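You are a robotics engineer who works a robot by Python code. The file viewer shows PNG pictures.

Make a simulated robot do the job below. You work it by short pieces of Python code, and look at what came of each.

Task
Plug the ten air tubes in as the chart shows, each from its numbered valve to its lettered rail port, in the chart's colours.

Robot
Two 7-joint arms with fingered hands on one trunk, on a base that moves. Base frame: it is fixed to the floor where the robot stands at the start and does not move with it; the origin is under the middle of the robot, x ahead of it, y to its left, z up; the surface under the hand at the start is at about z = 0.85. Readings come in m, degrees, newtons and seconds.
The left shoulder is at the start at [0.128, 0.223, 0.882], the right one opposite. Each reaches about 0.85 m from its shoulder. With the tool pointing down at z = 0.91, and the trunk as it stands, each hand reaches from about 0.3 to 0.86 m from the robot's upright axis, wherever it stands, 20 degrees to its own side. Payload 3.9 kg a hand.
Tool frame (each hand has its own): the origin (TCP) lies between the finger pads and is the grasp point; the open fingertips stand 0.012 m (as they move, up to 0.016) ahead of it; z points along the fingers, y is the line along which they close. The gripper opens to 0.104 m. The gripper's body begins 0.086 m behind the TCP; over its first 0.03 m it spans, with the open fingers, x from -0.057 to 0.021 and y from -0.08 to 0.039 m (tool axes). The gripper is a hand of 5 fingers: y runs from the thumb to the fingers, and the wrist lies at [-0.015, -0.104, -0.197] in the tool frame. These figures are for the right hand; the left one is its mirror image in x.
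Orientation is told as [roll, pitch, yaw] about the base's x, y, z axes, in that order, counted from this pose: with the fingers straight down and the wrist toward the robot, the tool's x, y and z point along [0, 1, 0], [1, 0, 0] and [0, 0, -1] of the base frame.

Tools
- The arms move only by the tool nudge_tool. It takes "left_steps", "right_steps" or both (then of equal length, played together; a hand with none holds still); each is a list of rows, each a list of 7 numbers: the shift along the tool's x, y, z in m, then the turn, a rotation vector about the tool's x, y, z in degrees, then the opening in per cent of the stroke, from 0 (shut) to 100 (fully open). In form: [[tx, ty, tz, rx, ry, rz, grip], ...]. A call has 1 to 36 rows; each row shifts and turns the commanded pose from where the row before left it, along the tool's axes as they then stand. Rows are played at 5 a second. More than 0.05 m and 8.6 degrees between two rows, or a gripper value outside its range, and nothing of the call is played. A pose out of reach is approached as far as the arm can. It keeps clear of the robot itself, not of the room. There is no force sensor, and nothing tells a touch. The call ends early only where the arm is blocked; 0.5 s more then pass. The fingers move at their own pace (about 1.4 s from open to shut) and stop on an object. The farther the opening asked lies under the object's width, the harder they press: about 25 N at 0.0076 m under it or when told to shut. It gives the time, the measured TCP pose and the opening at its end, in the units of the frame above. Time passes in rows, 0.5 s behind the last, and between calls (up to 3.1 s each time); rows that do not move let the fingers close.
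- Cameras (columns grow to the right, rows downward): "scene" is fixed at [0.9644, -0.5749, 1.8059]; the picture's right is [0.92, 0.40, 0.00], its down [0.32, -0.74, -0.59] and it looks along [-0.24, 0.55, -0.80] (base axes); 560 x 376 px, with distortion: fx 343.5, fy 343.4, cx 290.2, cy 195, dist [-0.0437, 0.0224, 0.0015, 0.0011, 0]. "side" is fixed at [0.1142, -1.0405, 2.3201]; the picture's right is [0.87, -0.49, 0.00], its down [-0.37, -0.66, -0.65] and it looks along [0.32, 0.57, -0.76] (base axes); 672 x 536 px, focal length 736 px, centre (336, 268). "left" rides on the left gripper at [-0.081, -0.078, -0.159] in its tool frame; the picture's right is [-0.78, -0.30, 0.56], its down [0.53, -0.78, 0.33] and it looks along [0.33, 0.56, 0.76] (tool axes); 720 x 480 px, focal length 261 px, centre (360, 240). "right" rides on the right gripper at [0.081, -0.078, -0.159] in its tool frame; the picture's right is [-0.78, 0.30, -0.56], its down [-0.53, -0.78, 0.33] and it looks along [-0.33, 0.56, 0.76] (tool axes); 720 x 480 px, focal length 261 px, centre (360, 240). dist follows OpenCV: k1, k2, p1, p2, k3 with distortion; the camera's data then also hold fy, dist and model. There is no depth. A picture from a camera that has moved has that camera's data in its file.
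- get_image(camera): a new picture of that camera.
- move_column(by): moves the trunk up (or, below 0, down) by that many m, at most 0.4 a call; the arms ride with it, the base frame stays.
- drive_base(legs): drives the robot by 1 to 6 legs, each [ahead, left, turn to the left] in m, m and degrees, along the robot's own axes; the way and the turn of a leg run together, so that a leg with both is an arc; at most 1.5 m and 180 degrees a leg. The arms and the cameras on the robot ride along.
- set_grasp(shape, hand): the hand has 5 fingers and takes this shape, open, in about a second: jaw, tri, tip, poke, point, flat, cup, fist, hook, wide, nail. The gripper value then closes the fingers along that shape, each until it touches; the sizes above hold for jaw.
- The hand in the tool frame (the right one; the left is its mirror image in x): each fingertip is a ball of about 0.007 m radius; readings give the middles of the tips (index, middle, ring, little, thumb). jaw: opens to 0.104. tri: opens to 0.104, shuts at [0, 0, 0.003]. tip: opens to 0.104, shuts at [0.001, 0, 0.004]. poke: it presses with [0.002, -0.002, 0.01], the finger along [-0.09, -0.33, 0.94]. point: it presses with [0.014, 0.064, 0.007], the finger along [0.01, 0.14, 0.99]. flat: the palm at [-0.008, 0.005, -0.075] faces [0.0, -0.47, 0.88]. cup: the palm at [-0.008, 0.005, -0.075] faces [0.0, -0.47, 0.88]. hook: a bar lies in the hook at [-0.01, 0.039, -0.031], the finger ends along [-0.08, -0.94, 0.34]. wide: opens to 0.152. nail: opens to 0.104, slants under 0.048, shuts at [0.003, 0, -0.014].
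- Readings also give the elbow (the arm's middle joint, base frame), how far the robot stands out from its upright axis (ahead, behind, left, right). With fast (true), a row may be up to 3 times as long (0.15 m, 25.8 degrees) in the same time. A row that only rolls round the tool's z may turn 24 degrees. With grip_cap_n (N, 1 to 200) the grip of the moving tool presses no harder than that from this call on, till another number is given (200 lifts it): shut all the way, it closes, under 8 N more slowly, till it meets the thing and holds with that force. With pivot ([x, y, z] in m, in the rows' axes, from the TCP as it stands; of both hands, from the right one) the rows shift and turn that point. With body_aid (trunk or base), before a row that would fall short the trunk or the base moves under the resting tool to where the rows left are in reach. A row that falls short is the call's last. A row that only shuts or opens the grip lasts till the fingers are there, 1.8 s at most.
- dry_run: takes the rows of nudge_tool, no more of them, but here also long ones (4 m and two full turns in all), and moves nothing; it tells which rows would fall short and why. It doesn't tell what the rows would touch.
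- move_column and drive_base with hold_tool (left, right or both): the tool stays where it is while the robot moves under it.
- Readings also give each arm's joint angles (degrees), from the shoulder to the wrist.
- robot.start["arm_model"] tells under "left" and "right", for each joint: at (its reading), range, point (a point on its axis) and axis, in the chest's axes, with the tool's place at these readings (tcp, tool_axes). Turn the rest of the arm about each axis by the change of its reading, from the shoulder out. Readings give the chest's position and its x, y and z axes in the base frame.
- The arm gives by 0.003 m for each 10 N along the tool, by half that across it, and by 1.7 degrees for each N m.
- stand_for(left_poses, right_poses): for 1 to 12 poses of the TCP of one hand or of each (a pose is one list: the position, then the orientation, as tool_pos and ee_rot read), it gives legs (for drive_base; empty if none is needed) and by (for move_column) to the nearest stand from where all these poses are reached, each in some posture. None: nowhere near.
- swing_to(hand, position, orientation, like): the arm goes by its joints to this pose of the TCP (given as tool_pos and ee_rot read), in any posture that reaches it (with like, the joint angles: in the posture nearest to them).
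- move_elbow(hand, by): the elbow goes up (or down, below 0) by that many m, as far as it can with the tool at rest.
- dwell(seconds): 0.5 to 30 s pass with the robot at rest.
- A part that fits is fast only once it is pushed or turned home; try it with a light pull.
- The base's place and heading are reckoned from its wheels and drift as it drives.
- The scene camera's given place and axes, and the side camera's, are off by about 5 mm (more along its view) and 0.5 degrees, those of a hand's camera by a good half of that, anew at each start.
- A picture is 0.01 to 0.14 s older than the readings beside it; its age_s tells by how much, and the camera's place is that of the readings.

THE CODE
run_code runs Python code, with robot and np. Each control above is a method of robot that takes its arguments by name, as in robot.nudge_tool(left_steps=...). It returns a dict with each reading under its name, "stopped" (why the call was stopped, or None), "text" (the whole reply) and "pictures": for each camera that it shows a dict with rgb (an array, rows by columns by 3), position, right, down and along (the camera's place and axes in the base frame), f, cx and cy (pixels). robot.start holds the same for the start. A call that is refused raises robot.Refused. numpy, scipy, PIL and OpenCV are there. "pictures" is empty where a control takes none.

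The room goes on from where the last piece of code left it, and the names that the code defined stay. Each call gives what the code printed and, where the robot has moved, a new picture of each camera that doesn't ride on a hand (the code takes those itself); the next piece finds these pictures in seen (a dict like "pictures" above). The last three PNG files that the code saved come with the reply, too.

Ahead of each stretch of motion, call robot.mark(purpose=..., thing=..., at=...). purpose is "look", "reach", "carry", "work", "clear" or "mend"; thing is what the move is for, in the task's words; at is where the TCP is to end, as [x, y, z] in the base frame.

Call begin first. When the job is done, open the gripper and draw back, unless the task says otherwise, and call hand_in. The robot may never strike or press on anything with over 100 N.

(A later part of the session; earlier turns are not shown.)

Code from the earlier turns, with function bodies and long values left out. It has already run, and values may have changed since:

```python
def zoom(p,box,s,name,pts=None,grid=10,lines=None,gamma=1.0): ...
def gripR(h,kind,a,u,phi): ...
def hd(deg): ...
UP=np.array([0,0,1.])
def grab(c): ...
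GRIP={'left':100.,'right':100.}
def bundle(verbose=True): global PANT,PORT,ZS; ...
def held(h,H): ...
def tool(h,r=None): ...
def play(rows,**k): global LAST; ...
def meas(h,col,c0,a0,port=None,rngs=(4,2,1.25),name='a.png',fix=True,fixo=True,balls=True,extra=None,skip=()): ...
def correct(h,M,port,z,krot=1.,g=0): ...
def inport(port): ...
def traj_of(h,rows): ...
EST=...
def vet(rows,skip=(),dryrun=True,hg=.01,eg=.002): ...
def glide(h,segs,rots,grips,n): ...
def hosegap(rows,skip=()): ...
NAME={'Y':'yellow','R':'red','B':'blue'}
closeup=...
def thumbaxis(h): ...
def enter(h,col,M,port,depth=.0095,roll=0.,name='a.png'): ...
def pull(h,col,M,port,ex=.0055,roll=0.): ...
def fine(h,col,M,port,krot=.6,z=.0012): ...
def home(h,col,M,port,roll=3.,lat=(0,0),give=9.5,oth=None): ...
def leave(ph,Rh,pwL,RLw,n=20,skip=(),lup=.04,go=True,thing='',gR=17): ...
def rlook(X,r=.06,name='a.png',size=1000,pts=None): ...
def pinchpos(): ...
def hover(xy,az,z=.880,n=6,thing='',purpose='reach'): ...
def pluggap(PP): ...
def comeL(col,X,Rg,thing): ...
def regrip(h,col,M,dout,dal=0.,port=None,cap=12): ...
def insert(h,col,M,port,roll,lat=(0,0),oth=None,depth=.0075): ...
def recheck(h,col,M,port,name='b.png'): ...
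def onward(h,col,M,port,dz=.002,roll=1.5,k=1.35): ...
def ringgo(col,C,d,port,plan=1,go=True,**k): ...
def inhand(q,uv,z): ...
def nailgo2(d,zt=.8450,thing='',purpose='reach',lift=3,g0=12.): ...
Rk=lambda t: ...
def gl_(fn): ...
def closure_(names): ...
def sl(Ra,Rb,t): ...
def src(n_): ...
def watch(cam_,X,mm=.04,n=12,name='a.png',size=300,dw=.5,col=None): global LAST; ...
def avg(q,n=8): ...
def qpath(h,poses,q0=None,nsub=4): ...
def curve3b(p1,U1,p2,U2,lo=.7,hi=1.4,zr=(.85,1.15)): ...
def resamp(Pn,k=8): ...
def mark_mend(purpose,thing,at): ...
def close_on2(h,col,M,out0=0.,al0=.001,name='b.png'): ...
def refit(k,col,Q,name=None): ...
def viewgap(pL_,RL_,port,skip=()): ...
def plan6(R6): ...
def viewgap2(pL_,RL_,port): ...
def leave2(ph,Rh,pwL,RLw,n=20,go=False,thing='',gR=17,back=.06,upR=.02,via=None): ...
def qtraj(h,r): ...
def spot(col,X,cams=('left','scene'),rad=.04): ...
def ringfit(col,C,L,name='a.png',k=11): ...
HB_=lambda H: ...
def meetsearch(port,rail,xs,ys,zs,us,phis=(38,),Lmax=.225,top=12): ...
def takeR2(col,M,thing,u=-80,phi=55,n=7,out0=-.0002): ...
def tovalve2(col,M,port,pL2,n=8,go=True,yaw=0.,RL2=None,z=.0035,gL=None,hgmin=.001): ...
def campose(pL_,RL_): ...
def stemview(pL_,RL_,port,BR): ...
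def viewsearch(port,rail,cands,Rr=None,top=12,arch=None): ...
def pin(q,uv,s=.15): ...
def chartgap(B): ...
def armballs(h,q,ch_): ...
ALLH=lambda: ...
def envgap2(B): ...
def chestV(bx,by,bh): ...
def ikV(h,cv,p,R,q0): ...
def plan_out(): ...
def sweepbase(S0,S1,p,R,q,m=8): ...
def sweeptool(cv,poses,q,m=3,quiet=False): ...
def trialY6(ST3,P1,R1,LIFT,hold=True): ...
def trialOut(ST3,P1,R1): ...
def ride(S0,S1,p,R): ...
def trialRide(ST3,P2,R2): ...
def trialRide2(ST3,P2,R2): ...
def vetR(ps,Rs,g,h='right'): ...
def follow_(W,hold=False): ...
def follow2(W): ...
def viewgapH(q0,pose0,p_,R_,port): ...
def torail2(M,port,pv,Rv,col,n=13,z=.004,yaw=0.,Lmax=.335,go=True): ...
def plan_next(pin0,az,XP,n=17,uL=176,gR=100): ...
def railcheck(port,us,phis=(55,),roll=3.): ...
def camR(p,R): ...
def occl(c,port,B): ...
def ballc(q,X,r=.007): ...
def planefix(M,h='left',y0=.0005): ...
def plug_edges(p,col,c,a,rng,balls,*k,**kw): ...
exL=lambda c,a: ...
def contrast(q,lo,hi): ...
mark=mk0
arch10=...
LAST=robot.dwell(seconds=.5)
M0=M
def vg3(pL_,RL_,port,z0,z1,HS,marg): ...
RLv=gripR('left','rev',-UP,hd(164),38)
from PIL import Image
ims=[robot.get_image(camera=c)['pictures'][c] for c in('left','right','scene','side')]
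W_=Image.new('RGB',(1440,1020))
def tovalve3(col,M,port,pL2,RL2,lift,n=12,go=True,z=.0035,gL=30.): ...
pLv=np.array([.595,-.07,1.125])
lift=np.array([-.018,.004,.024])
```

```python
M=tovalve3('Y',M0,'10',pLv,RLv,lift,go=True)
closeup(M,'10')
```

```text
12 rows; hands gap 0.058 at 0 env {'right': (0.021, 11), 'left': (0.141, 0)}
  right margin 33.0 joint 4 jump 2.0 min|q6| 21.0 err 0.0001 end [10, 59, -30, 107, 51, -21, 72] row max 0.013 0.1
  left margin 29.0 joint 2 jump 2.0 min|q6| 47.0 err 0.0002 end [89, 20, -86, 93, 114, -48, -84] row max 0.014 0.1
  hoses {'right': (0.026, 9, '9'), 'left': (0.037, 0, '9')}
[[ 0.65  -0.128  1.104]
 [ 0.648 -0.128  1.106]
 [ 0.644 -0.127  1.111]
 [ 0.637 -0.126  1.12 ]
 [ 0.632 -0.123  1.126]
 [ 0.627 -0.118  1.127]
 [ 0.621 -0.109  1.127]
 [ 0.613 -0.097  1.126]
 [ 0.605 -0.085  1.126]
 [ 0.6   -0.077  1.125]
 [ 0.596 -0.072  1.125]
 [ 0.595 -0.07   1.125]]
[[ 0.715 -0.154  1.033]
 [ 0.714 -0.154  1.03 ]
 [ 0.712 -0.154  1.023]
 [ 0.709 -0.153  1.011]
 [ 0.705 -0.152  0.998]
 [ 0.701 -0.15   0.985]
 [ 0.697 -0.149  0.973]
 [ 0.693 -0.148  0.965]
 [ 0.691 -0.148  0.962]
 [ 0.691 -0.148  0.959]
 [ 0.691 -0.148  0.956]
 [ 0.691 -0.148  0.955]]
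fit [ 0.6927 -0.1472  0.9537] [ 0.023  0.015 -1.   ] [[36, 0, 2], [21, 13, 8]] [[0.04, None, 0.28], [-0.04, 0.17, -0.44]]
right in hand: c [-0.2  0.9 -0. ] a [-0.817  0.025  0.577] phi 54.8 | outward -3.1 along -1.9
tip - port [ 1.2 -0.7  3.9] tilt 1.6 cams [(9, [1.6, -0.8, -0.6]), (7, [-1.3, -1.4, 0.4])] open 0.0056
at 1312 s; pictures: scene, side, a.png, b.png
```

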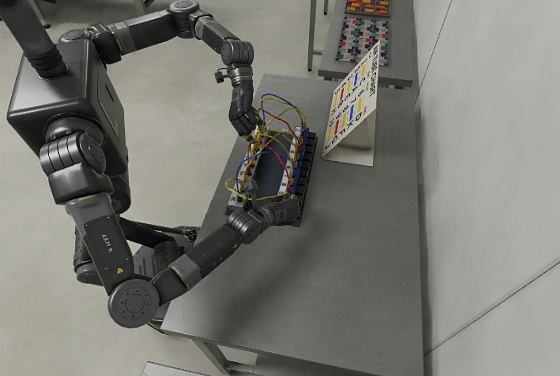

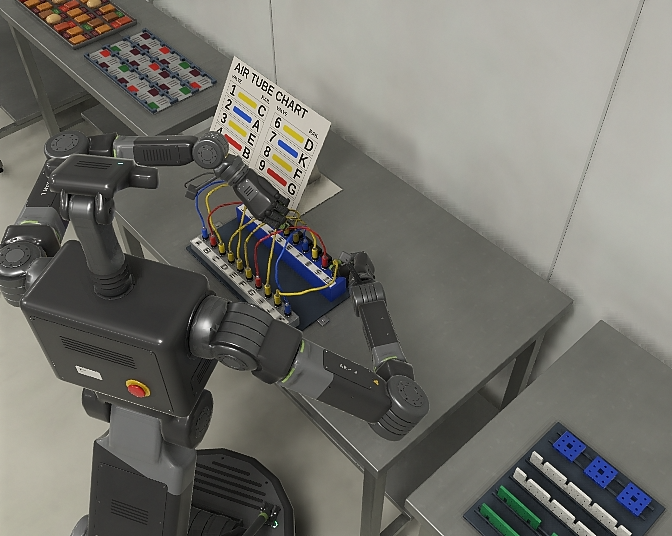

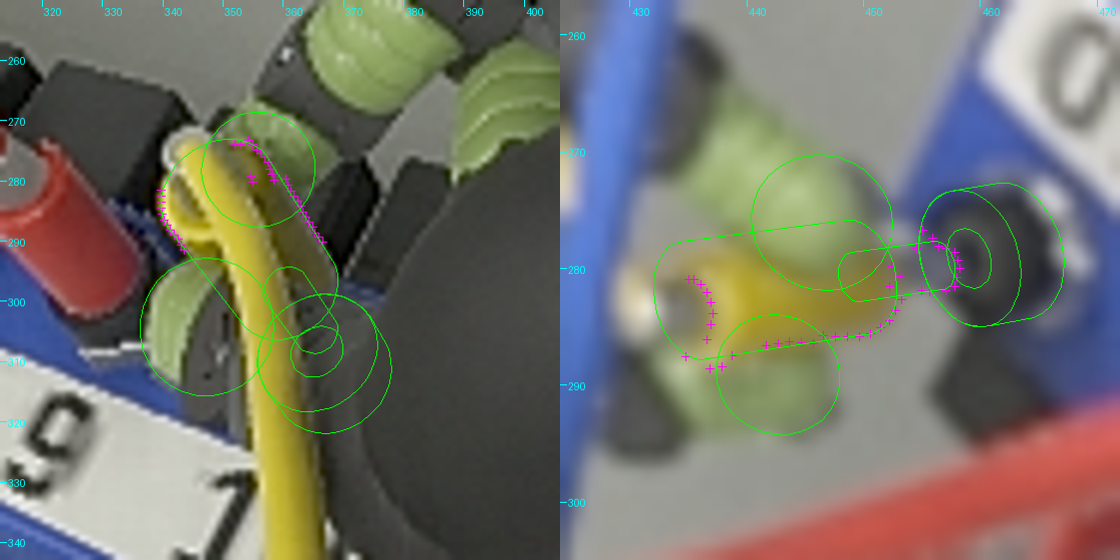

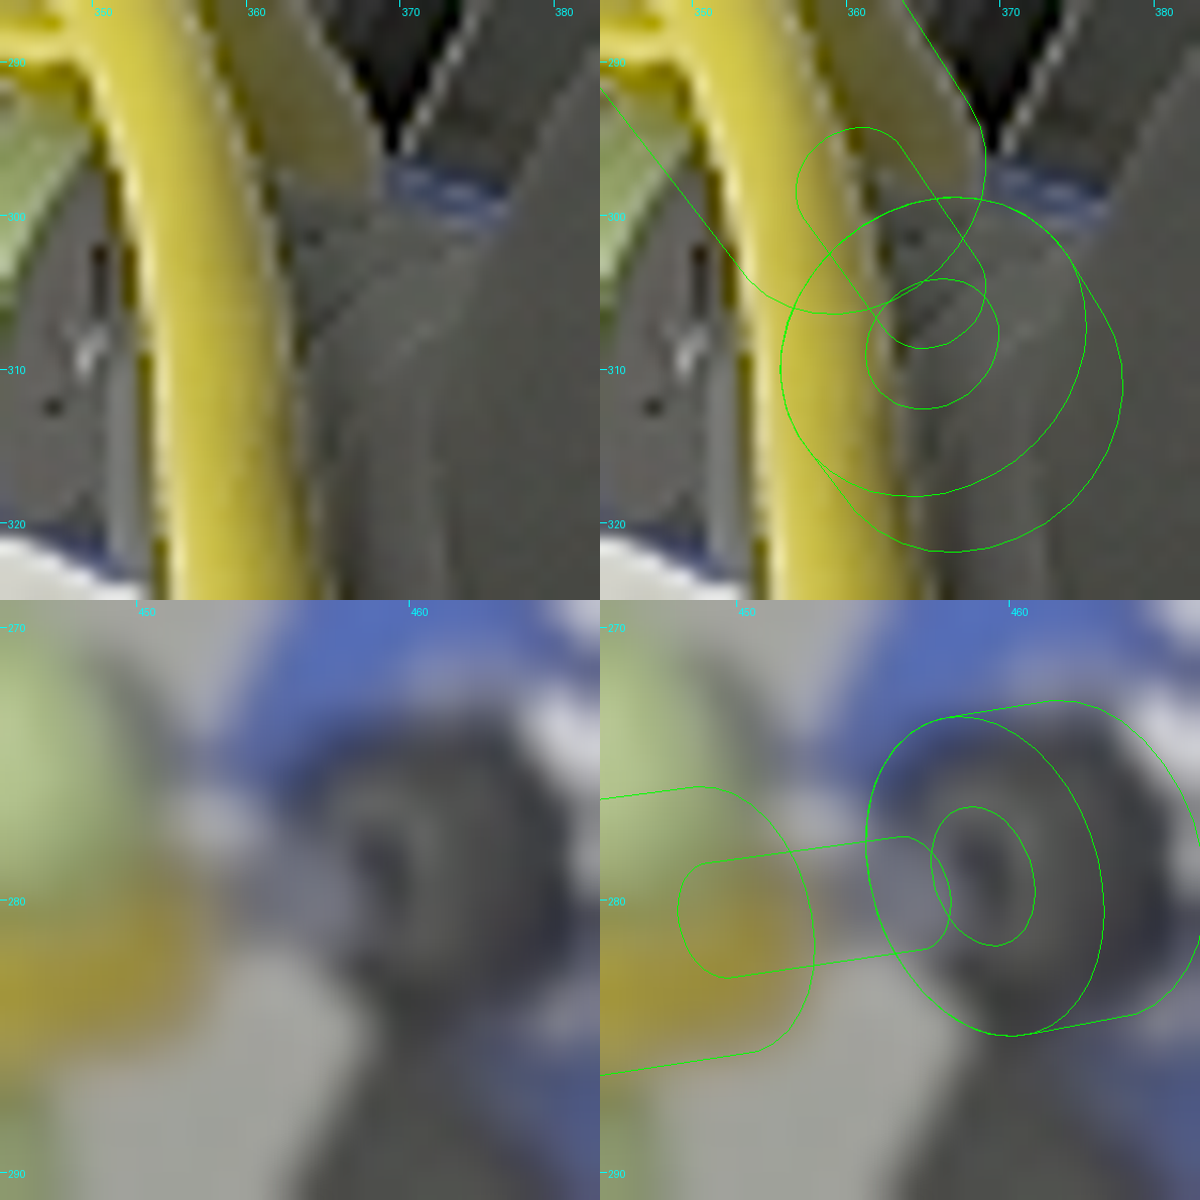

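```python
src('offs'); src('meas'); 
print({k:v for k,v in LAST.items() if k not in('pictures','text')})
ims=[robot.get_image(camera=c)['pictures'][c] for c in('left','right','scene','side')]
W_=Image.new('RGB',(1440,1200))
W_.paste(Image.fromarray(ims[0]['rgb']),(0,0));W_.paste(Image.fromarray(ims[1]['rgb']),(720,0));W_.paste(Image.fromarray(ims[2]['rgb']).crop((190,110,340,260)).resize((720,720),Image.LANCZOS),(0,480));W_.paste(Image.fromarray(ims[3]['rgb']).crop((200,180,400,380)).resize((720,720),Image.LANCZOS),(720,480));W_.save('a.png')
```

```text
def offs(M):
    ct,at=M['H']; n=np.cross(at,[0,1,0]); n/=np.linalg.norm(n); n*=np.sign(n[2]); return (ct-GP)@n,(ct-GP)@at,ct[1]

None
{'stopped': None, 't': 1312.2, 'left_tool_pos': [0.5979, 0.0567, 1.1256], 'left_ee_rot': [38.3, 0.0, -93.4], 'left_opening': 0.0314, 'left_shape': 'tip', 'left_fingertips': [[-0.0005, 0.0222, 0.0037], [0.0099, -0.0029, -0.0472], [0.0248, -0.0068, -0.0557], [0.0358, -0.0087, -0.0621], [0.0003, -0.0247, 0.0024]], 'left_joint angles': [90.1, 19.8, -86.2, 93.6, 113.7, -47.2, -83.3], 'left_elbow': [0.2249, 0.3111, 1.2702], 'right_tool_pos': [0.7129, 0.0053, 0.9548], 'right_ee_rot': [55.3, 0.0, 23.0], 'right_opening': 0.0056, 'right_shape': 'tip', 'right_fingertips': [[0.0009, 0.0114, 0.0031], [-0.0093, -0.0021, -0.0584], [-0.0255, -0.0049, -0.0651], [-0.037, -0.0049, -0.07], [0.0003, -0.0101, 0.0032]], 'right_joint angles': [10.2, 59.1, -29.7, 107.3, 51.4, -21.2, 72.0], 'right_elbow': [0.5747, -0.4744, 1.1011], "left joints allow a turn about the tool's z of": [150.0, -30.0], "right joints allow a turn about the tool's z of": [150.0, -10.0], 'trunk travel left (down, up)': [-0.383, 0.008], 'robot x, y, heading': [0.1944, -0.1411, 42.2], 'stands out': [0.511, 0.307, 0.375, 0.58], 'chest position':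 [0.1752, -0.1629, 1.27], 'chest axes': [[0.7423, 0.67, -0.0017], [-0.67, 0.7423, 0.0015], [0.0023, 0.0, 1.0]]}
at 1312 s; pictures: a.png
```

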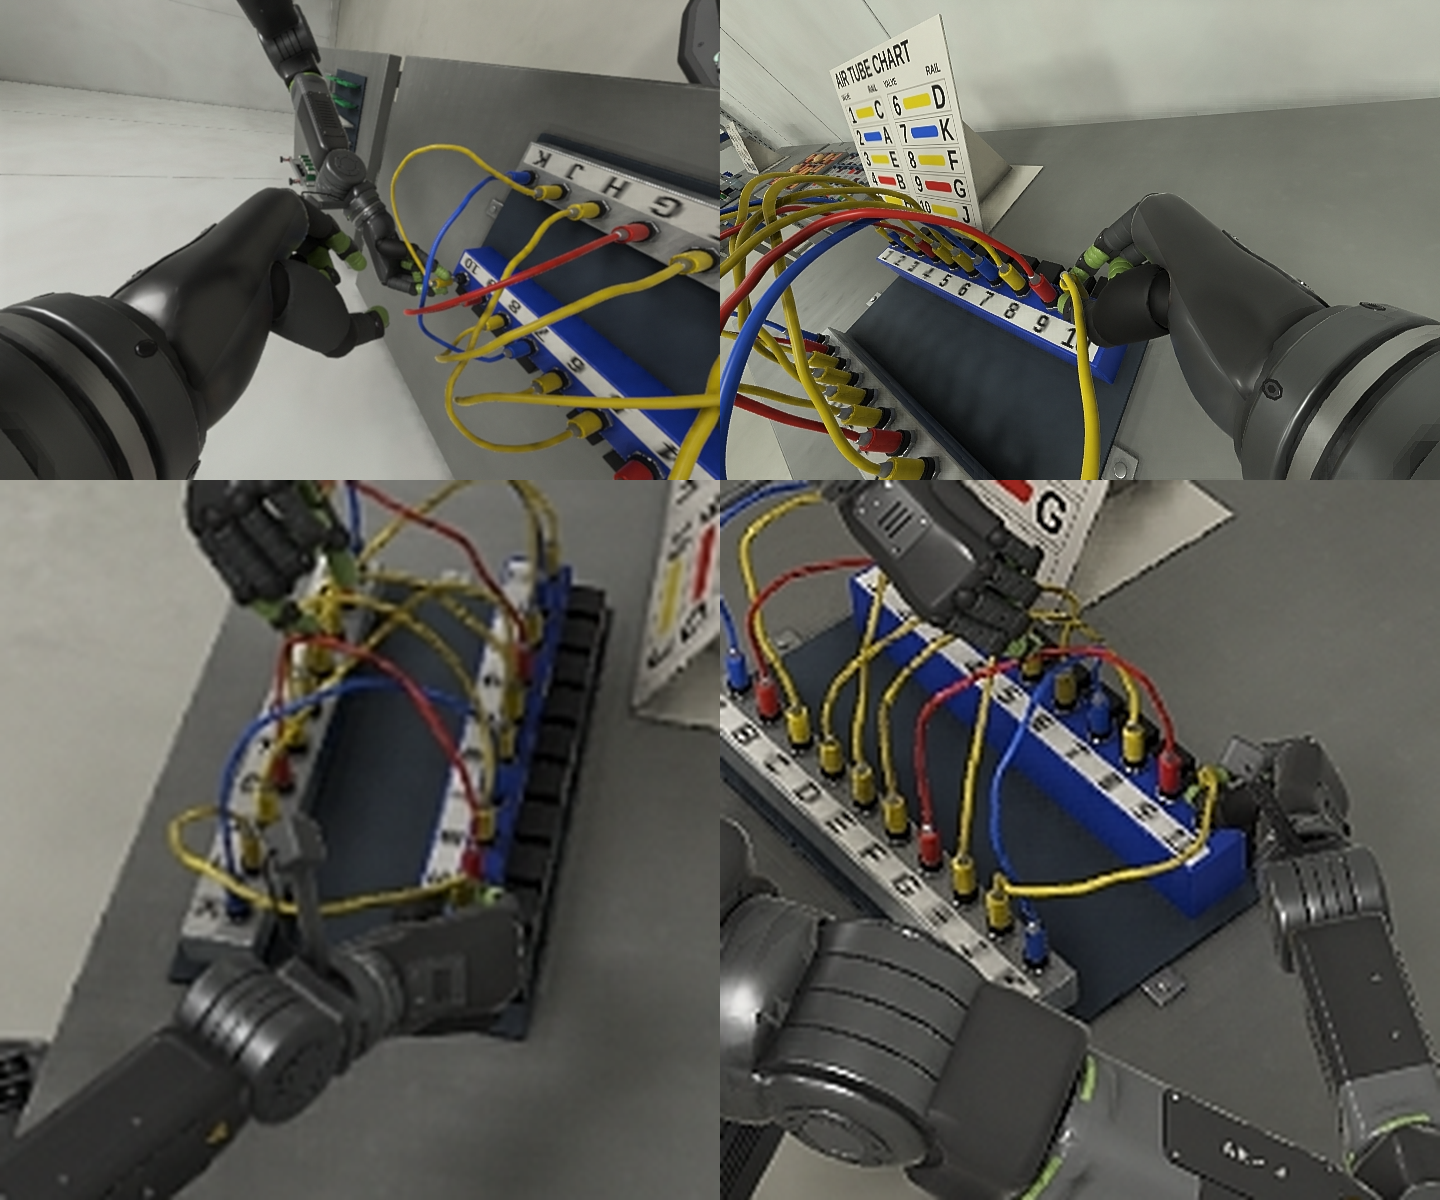

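```python
M=fine('right','Y',M,'10')
closeup(M,'10')
print(LAST['right_fingertips'])
```

```text
fit [ 0.6918 -0.1461  0.9518] [ 0.009 -0.003 -1.   ] [[37, 0, 0], [23, 14, 7]] [[-0.09, None, None], [-0.07, -0.0, -0.08]]
right in hand: c [-0.2  0.9 -0. ] a [-0.826  0.018  0.564] phi 55.7 | outward -3.1 along -1.9
tip - port [-0.  -0.1  2. ] tilt 0.6 cams [(9, [1.1, -0.0, -0.2]), (7, [-1.3, -1.4, 0.3])] open 0.0056
[[0.0009, 0.0114, 0.0031], [-0.0093, -0.0021, -0.0584], [-0.0255, -0.0049, -0.0651], [-0.037, -0.0049, -0.07], [0.0003, -0.0101, 0.0032]]
at 1313 s; pictures: scene, side, a.png, b.png
```

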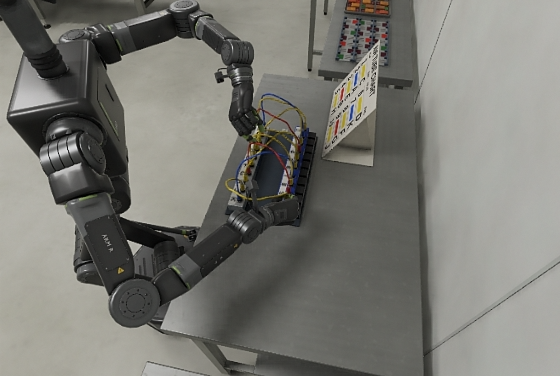

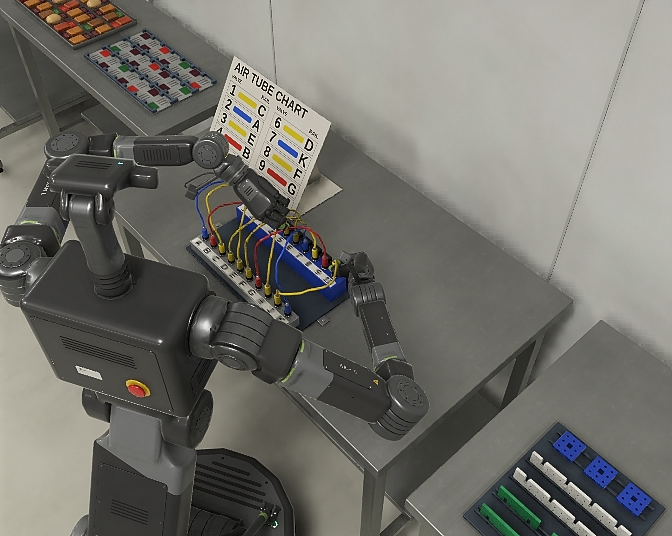

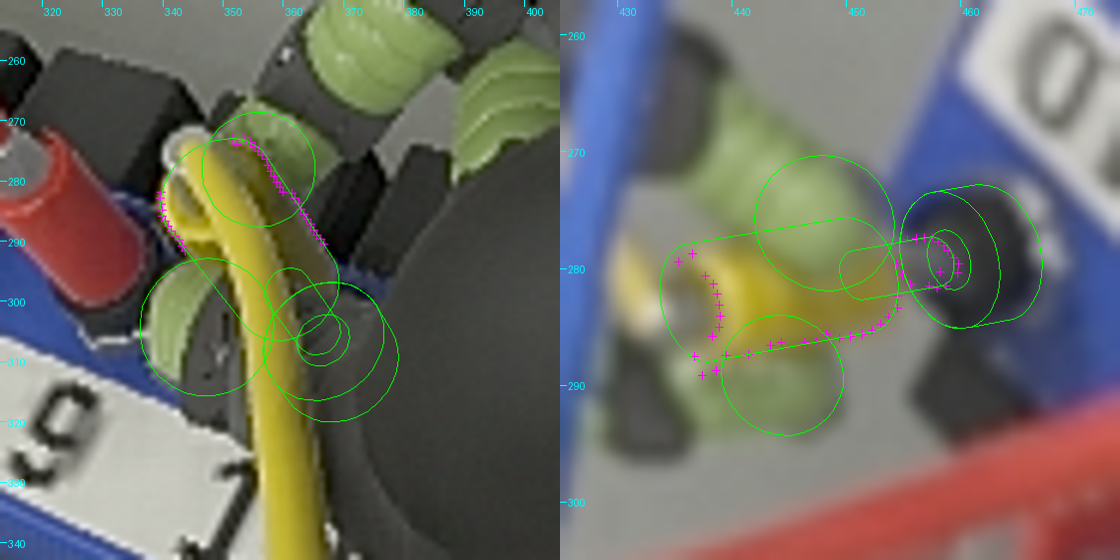

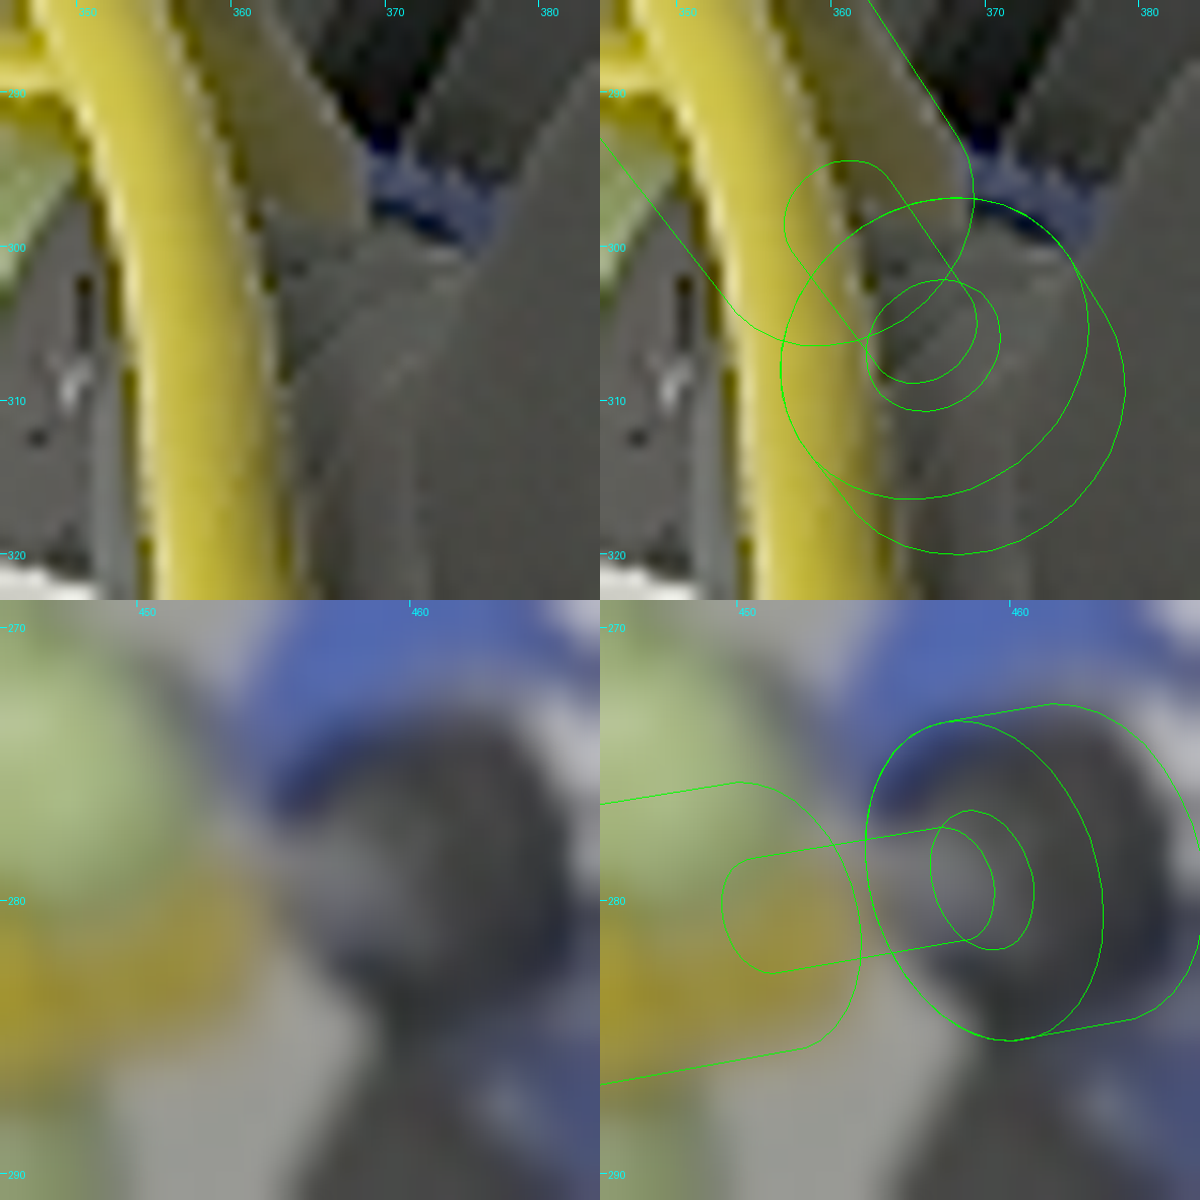

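```python
M=enter('right','Y',M,'10',depth=.0075,roll=.75)
print(M['give'],LAST['right_fingertips'])
```

```text
fit [ 0.6916 -0.1455  0.9435] [-0.012 -0.057 -0.998] [[37, 0, 2], [26, 0, 7]] [[-0.03, None, -0.05], [-0.05, None, -0.71]]
right in hand: c [0.  0.8 0. ] a [-0.85  -0.025  0.526] phi 58.2 | outward -3.0 along -1.9
tip - port [-0.8 -0.8 -6.3] tilt 3.3 cams [(9, [1.2, -0.9, -0.3]), (7, [-1.3, -1.4, 0.3])] open 0.0056
give [0.1 0.4 1.1] turn [-0.22 -0.05  0.01]
[0.1223 0.4334 1.0501] [[0.0009, 0.0114, 0.0031], [-0.0093, -0.0021, -0.0584], [-0.0255, -0.0049, -0.0651], [-0.037, -0.0049, -0.07], [0.0001, -0.0095, 0.0036]]
at 1314 s; pictures: scene, side, a.png
```

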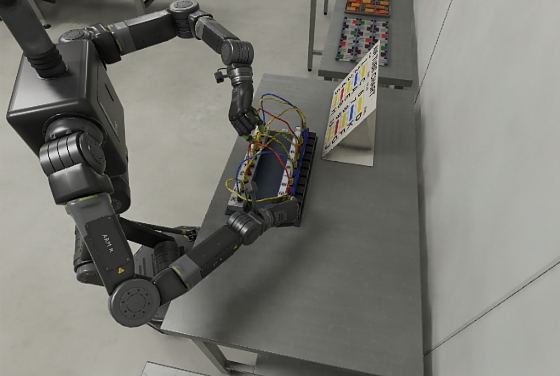

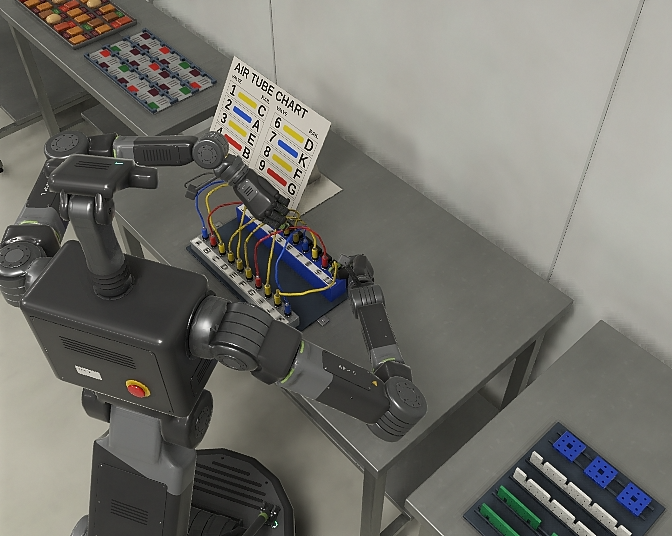

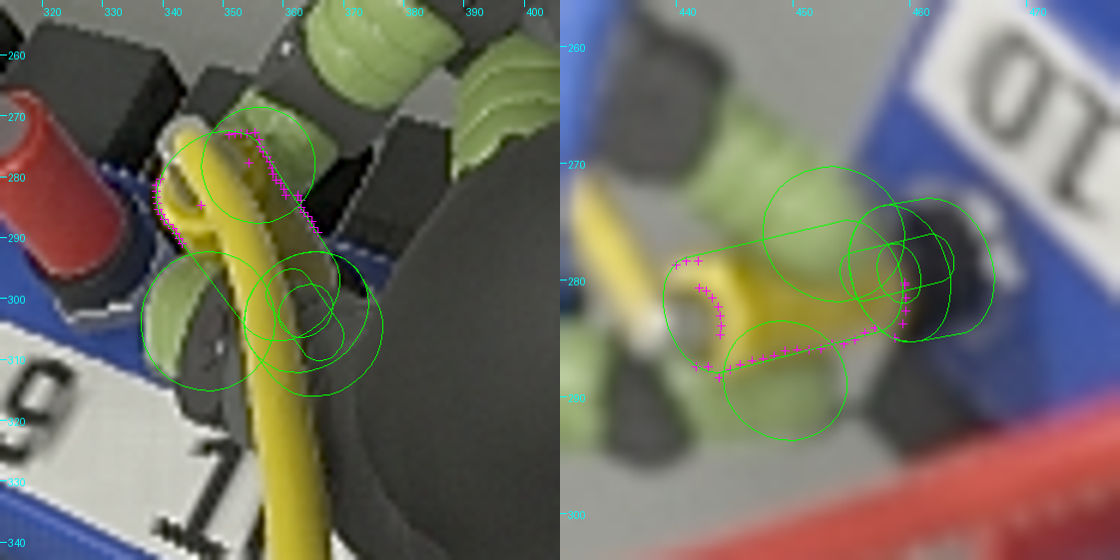

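```python
src('inport'); src('force'); src('thumbaxis'); src('turn_rows')
g_=M['give']
M1=meas('right','Y',M['c'],-UP,port='10',fix=False,fixo=False,extra=inport('10'),name='b.png',rngs=(4,3,2,1.25)); M1['give']=g_
print(thumbaxis('right'))
```

```text
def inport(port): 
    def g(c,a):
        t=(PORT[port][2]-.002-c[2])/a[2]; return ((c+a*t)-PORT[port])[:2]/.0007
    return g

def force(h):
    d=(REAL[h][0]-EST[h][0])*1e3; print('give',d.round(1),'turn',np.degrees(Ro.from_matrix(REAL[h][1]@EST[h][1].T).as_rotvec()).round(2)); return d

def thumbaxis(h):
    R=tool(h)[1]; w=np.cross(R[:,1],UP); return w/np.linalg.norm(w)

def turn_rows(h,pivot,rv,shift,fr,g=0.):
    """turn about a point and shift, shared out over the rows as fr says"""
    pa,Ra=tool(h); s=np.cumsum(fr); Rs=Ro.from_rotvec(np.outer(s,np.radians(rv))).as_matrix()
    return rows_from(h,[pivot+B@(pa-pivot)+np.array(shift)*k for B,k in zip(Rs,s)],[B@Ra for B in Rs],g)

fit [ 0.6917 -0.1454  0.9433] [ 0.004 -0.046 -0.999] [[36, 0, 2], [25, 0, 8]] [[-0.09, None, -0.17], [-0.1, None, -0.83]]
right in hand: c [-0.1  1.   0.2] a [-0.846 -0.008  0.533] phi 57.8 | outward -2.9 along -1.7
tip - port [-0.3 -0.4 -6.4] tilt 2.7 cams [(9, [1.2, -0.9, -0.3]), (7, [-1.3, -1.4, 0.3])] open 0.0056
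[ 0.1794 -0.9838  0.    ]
at 1314 s; pictures: b.png
```

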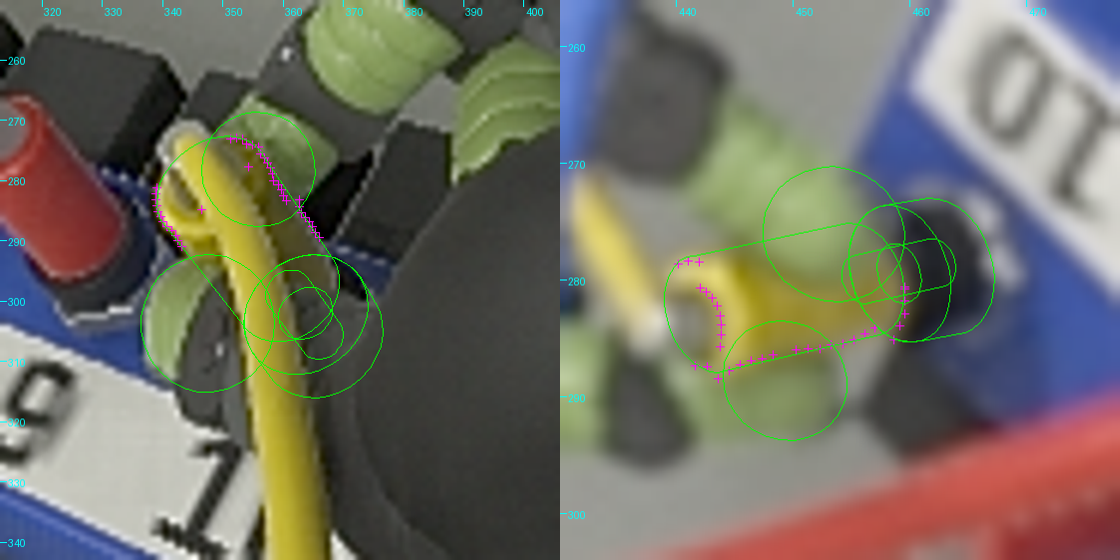

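```python
M=home('right','Y',M1,'10',roll=4.25,lat=(-.0005,.0002))
print(LAST['right_fingertips'],LAST['stopped'])
```

```text
push 14.7
hands gap 0.134
fit [ 0.6921 -0.1456  0.9365] [-0.001 -0.046 -0.999] [[41, 0, 5], [27, 0, 7]] [[0.02, None, -0.65], [-0.06, None, -1.01]]
right in hand: c [ 1.9  1.3 -0.7] a [-0.849 -0.085  0.521] phi 58.5 | outward -2.7 along -4.0
tip - port [  0.1  -0.6 -13.3] tilt 2.6 cams [(9, [0.6, 0.2, 1.0]), (7, [-0.5, -1.4, 0.6])] open 0.0055
give [ 1.1 -0.2  6.7] turn [ 0.51  0.16 -0.2 ]
[[0.0009, 0.0114, 0.0031], [-0.0093, -0.0021, -0.0584], [-0.0255, -0.0049, -0.0651], [-0.037, -0.0049, -0.07], [0.0019, -0.01, 0.0025]] None
at 1315 s; pictures: scene, side, b.png
```

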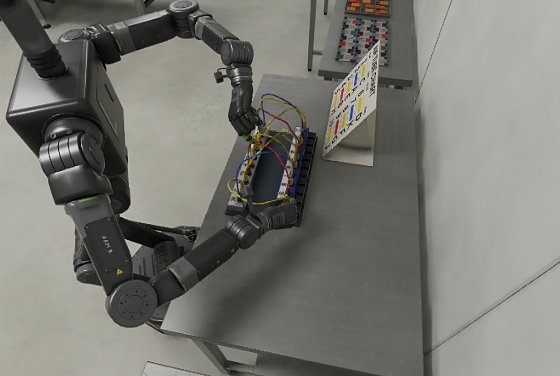

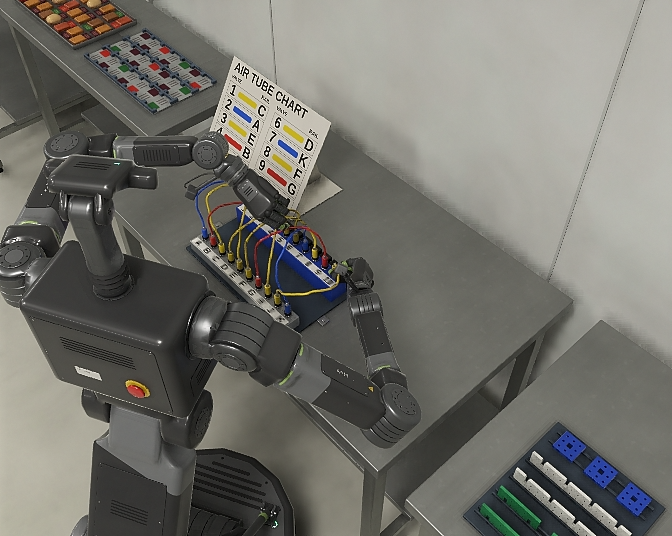

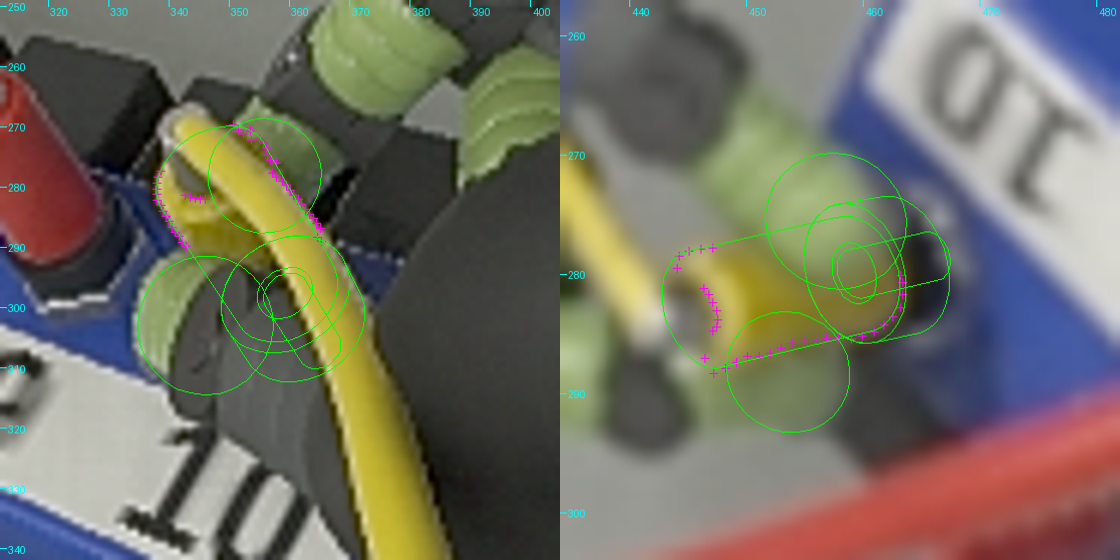

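```python
M=pull('right','Y',M,'10',ex=.0045,roll=-5)
print(LAST['right_fingertips'],LAST['stopped'])
```

```text
fit [ 0.6926 -0.1457  0.9365] [-0.006 -0.022 -1.   ] [[38, 0, 5], [29, 0, 6]] [[-0.02, None, -0.29], [0.1, None, -0.79]]
right in hand: c [-0.2  2.   0.5] a [-0.834  0.001  0.552] phi 56.5 | outward -2.7 along -1.6
tip - port [  0.4  -0.2 -13.3] tilt 1.3 cams [(9, [2.2, -0.3, -0.2]), (7, [-0.6, -1.6, 0.8])] open 0.0056
give [ 0.5 -0.4 -2. ] turn [-0.07  0.05 -0.38]
[[0.0012, 0.0117, 0.0033], [-0.0093, -0.0021, -0.0584], [-0.0255, -0.0049, -0.0651], [-0.037, -0.0049, -0.07], [0.0008, -0.0101, 0.002]] None
at 1316 s; pictures: scene, side, c.png
```

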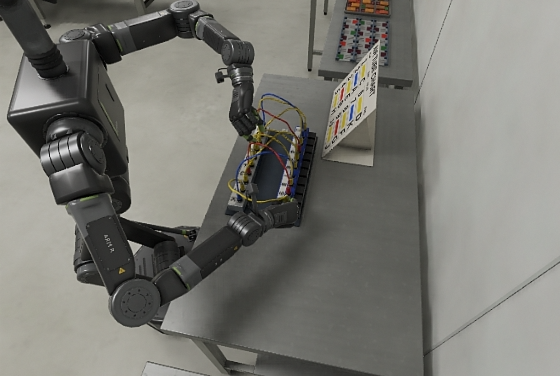

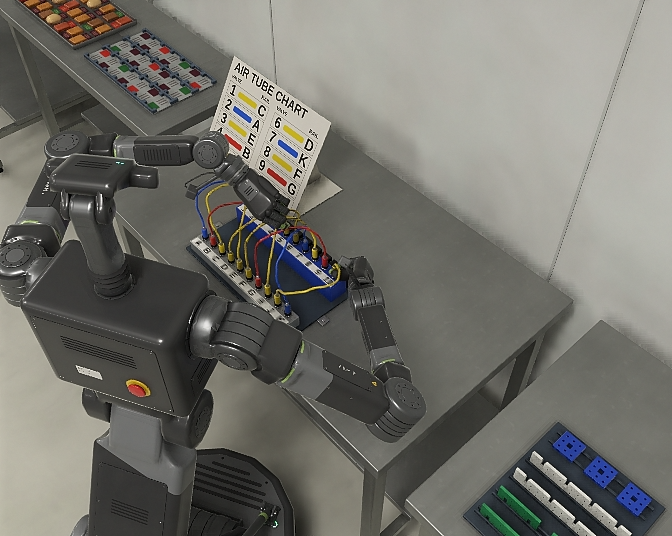

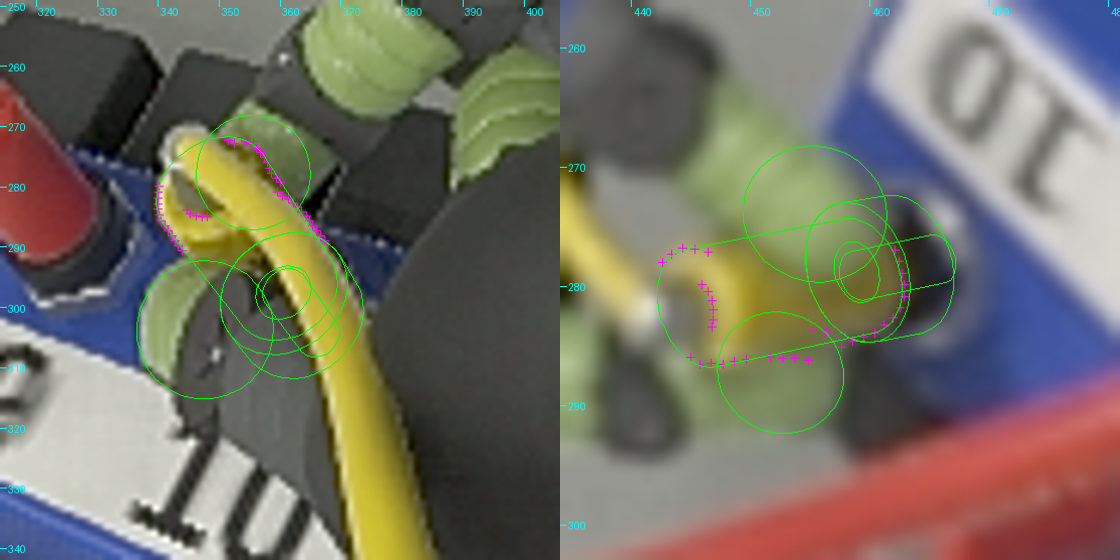

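```python
import types
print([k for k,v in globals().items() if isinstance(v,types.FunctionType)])
for n in['grab','look','hosegap','handballs','vet']: src(n)
```

```text
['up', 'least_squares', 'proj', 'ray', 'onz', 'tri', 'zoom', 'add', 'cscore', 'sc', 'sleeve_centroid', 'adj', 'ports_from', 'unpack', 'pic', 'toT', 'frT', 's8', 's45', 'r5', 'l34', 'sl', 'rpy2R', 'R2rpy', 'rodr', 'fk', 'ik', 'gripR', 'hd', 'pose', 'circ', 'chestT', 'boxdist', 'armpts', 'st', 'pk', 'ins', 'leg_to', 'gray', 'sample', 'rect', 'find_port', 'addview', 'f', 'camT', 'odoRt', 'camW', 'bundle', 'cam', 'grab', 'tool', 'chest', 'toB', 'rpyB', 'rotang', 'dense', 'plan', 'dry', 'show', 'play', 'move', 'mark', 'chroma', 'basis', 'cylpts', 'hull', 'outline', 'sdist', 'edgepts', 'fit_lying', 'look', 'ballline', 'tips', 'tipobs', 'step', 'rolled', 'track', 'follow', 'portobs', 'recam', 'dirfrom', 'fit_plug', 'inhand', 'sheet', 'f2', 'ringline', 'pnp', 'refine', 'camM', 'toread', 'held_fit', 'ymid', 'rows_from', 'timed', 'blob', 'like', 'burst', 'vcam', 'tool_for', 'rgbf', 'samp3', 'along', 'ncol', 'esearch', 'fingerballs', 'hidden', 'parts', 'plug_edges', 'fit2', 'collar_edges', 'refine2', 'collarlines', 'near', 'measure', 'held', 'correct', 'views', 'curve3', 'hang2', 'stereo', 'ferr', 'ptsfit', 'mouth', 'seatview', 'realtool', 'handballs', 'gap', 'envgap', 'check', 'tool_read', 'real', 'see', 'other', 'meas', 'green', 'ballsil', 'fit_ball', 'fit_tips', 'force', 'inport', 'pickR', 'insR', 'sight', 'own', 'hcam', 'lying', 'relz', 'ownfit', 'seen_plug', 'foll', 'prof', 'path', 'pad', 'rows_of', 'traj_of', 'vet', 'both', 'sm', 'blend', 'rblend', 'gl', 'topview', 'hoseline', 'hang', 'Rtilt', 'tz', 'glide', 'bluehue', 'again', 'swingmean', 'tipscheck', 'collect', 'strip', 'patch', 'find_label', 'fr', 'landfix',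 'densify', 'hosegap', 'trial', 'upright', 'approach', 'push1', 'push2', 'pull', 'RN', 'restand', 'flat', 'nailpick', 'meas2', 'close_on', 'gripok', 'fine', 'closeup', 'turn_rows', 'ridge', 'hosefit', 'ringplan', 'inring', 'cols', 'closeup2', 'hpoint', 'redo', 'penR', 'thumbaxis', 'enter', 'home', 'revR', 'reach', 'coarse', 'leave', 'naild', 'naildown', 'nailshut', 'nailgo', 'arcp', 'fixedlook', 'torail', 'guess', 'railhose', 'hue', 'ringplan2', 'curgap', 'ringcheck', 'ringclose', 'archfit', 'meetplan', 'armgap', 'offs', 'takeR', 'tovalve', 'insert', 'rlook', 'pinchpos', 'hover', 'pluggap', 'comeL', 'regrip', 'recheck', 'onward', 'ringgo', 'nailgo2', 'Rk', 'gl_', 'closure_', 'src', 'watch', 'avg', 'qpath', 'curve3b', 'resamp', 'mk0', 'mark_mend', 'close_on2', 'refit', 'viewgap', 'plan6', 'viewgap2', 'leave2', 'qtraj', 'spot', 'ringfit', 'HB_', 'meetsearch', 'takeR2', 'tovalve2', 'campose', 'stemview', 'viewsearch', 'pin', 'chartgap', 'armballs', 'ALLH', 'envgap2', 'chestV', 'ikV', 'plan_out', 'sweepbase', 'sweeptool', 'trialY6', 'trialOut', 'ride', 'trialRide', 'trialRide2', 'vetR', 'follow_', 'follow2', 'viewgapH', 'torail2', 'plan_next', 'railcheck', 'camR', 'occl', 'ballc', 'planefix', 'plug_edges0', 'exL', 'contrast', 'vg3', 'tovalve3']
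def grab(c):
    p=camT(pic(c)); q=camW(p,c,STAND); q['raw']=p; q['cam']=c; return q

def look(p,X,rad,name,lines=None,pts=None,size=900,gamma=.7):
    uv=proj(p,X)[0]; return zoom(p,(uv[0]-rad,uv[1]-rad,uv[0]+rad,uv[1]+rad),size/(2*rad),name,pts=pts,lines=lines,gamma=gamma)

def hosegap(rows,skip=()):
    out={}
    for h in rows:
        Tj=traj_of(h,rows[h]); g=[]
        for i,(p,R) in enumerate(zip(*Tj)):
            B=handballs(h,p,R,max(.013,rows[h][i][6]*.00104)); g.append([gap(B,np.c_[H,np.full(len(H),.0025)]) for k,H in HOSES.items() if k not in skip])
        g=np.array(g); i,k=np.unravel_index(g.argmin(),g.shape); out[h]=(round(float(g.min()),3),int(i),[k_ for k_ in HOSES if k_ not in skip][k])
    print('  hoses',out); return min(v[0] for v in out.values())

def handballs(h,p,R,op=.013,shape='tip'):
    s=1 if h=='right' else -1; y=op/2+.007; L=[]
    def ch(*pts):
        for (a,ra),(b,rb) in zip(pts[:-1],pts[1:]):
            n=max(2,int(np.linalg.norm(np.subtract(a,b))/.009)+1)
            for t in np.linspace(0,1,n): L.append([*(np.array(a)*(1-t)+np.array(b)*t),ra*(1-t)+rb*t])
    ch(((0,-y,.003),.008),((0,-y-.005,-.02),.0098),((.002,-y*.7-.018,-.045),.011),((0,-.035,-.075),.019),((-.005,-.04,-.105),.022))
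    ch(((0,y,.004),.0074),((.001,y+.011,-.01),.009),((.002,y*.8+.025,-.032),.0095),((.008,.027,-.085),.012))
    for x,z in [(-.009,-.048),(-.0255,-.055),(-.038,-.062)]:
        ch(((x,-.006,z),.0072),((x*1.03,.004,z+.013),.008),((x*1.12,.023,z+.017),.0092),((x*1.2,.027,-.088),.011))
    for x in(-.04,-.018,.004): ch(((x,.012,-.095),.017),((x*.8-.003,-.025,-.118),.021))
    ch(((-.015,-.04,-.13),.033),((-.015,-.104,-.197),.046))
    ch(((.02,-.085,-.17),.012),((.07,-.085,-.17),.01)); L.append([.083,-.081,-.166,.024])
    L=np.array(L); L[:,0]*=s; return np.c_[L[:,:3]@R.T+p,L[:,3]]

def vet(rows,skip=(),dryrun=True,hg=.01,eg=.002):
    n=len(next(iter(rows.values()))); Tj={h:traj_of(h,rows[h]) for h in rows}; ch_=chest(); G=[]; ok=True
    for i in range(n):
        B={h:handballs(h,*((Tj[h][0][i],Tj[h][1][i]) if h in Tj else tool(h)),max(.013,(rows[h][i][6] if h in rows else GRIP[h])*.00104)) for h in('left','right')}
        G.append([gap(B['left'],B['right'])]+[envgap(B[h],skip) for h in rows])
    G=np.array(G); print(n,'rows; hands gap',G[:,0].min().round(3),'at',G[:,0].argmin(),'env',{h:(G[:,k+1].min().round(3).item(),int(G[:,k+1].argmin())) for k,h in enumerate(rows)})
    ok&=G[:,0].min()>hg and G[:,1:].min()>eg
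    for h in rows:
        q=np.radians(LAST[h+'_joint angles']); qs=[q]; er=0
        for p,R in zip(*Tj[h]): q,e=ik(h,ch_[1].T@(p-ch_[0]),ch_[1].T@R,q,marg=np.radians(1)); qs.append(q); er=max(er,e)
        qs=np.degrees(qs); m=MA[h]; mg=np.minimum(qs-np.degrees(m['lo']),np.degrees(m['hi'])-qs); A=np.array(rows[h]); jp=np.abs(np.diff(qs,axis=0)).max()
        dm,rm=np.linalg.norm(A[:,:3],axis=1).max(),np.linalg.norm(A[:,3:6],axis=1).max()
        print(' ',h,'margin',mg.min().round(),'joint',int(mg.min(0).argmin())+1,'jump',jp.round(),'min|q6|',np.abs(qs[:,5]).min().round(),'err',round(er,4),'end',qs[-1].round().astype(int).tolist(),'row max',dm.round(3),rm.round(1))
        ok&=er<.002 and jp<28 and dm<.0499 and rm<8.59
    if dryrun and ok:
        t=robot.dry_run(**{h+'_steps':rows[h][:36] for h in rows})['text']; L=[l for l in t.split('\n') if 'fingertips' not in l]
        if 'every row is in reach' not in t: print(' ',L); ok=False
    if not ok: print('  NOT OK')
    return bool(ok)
at 1316 s; pictures: none, as the robot has not moved
```

```python
for n in['archfit','hosefit','ridge','tri','proj','ray']: src(n)
QF={c:grab(c) for c in('left','right','scene','side')}
zoom(QF['left'],(360,110,600,350),4,'a.png',gamma=.7); zoom(QF['scene'],(210,160,330,250),8,'b.png',gamma=.7); zoom(QF['side'],(260,230,400,340),7,'c.png',gamma=.7)
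```

```text
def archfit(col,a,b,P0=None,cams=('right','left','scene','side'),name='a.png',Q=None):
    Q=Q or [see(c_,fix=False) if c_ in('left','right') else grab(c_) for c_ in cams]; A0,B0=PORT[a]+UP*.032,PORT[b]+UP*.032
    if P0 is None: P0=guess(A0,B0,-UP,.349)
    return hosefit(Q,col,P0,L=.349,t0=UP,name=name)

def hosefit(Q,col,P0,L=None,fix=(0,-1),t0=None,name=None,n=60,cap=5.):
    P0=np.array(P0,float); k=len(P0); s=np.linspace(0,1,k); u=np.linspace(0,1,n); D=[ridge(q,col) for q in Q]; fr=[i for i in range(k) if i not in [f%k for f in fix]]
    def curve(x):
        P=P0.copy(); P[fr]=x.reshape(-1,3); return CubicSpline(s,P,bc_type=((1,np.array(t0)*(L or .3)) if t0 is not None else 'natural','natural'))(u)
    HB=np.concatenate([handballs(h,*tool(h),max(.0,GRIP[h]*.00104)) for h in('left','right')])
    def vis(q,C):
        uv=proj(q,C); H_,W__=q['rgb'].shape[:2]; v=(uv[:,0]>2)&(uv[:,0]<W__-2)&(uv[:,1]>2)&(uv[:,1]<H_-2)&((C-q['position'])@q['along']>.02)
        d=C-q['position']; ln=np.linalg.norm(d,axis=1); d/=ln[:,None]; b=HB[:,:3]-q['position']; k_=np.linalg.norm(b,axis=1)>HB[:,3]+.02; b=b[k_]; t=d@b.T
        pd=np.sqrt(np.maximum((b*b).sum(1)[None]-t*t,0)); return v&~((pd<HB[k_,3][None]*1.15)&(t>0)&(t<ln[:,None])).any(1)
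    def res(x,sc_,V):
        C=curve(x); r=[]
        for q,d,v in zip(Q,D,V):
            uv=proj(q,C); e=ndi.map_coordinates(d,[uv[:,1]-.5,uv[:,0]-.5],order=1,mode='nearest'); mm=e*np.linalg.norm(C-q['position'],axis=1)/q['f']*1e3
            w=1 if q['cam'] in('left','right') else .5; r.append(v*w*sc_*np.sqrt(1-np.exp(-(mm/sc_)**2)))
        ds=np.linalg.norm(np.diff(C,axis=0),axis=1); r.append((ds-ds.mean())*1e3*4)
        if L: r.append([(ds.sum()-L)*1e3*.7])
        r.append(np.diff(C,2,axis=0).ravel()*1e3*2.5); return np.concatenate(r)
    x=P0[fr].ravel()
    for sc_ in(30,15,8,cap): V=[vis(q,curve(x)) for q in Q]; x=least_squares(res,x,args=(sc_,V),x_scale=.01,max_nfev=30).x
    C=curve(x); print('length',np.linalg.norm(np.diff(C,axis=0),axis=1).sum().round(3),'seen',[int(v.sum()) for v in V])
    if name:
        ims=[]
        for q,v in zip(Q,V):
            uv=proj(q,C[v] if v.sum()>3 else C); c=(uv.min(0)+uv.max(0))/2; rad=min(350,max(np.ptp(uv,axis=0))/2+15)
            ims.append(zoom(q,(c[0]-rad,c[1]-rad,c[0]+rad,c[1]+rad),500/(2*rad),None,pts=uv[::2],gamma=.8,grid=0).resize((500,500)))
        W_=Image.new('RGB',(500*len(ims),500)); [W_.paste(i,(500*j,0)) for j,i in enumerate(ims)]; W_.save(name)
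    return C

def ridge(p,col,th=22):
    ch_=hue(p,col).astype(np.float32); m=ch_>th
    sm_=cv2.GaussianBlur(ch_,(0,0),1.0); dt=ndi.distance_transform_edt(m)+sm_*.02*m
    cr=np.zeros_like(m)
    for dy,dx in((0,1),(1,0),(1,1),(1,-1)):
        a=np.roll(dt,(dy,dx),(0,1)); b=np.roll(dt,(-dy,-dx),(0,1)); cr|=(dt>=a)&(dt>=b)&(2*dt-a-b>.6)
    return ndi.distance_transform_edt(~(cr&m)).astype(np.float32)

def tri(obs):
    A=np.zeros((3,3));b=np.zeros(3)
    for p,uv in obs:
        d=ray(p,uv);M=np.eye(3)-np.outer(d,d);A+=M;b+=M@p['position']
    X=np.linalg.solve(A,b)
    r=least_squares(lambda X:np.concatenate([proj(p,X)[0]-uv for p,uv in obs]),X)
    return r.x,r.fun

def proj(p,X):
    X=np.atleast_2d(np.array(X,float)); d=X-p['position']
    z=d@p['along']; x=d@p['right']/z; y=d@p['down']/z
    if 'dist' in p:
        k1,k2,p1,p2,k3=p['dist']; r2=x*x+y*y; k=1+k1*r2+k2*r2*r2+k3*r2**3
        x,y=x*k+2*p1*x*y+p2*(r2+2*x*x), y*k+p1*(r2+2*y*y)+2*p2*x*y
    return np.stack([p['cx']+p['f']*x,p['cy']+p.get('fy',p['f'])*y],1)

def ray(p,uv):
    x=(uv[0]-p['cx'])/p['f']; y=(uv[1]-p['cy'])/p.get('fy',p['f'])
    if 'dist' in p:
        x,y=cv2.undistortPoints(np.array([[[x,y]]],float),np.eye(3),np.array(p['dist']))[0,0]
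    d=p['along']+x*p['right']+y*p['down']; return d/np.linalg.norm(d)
at 1316 s; pictures: a.png, b.png, c.png
```

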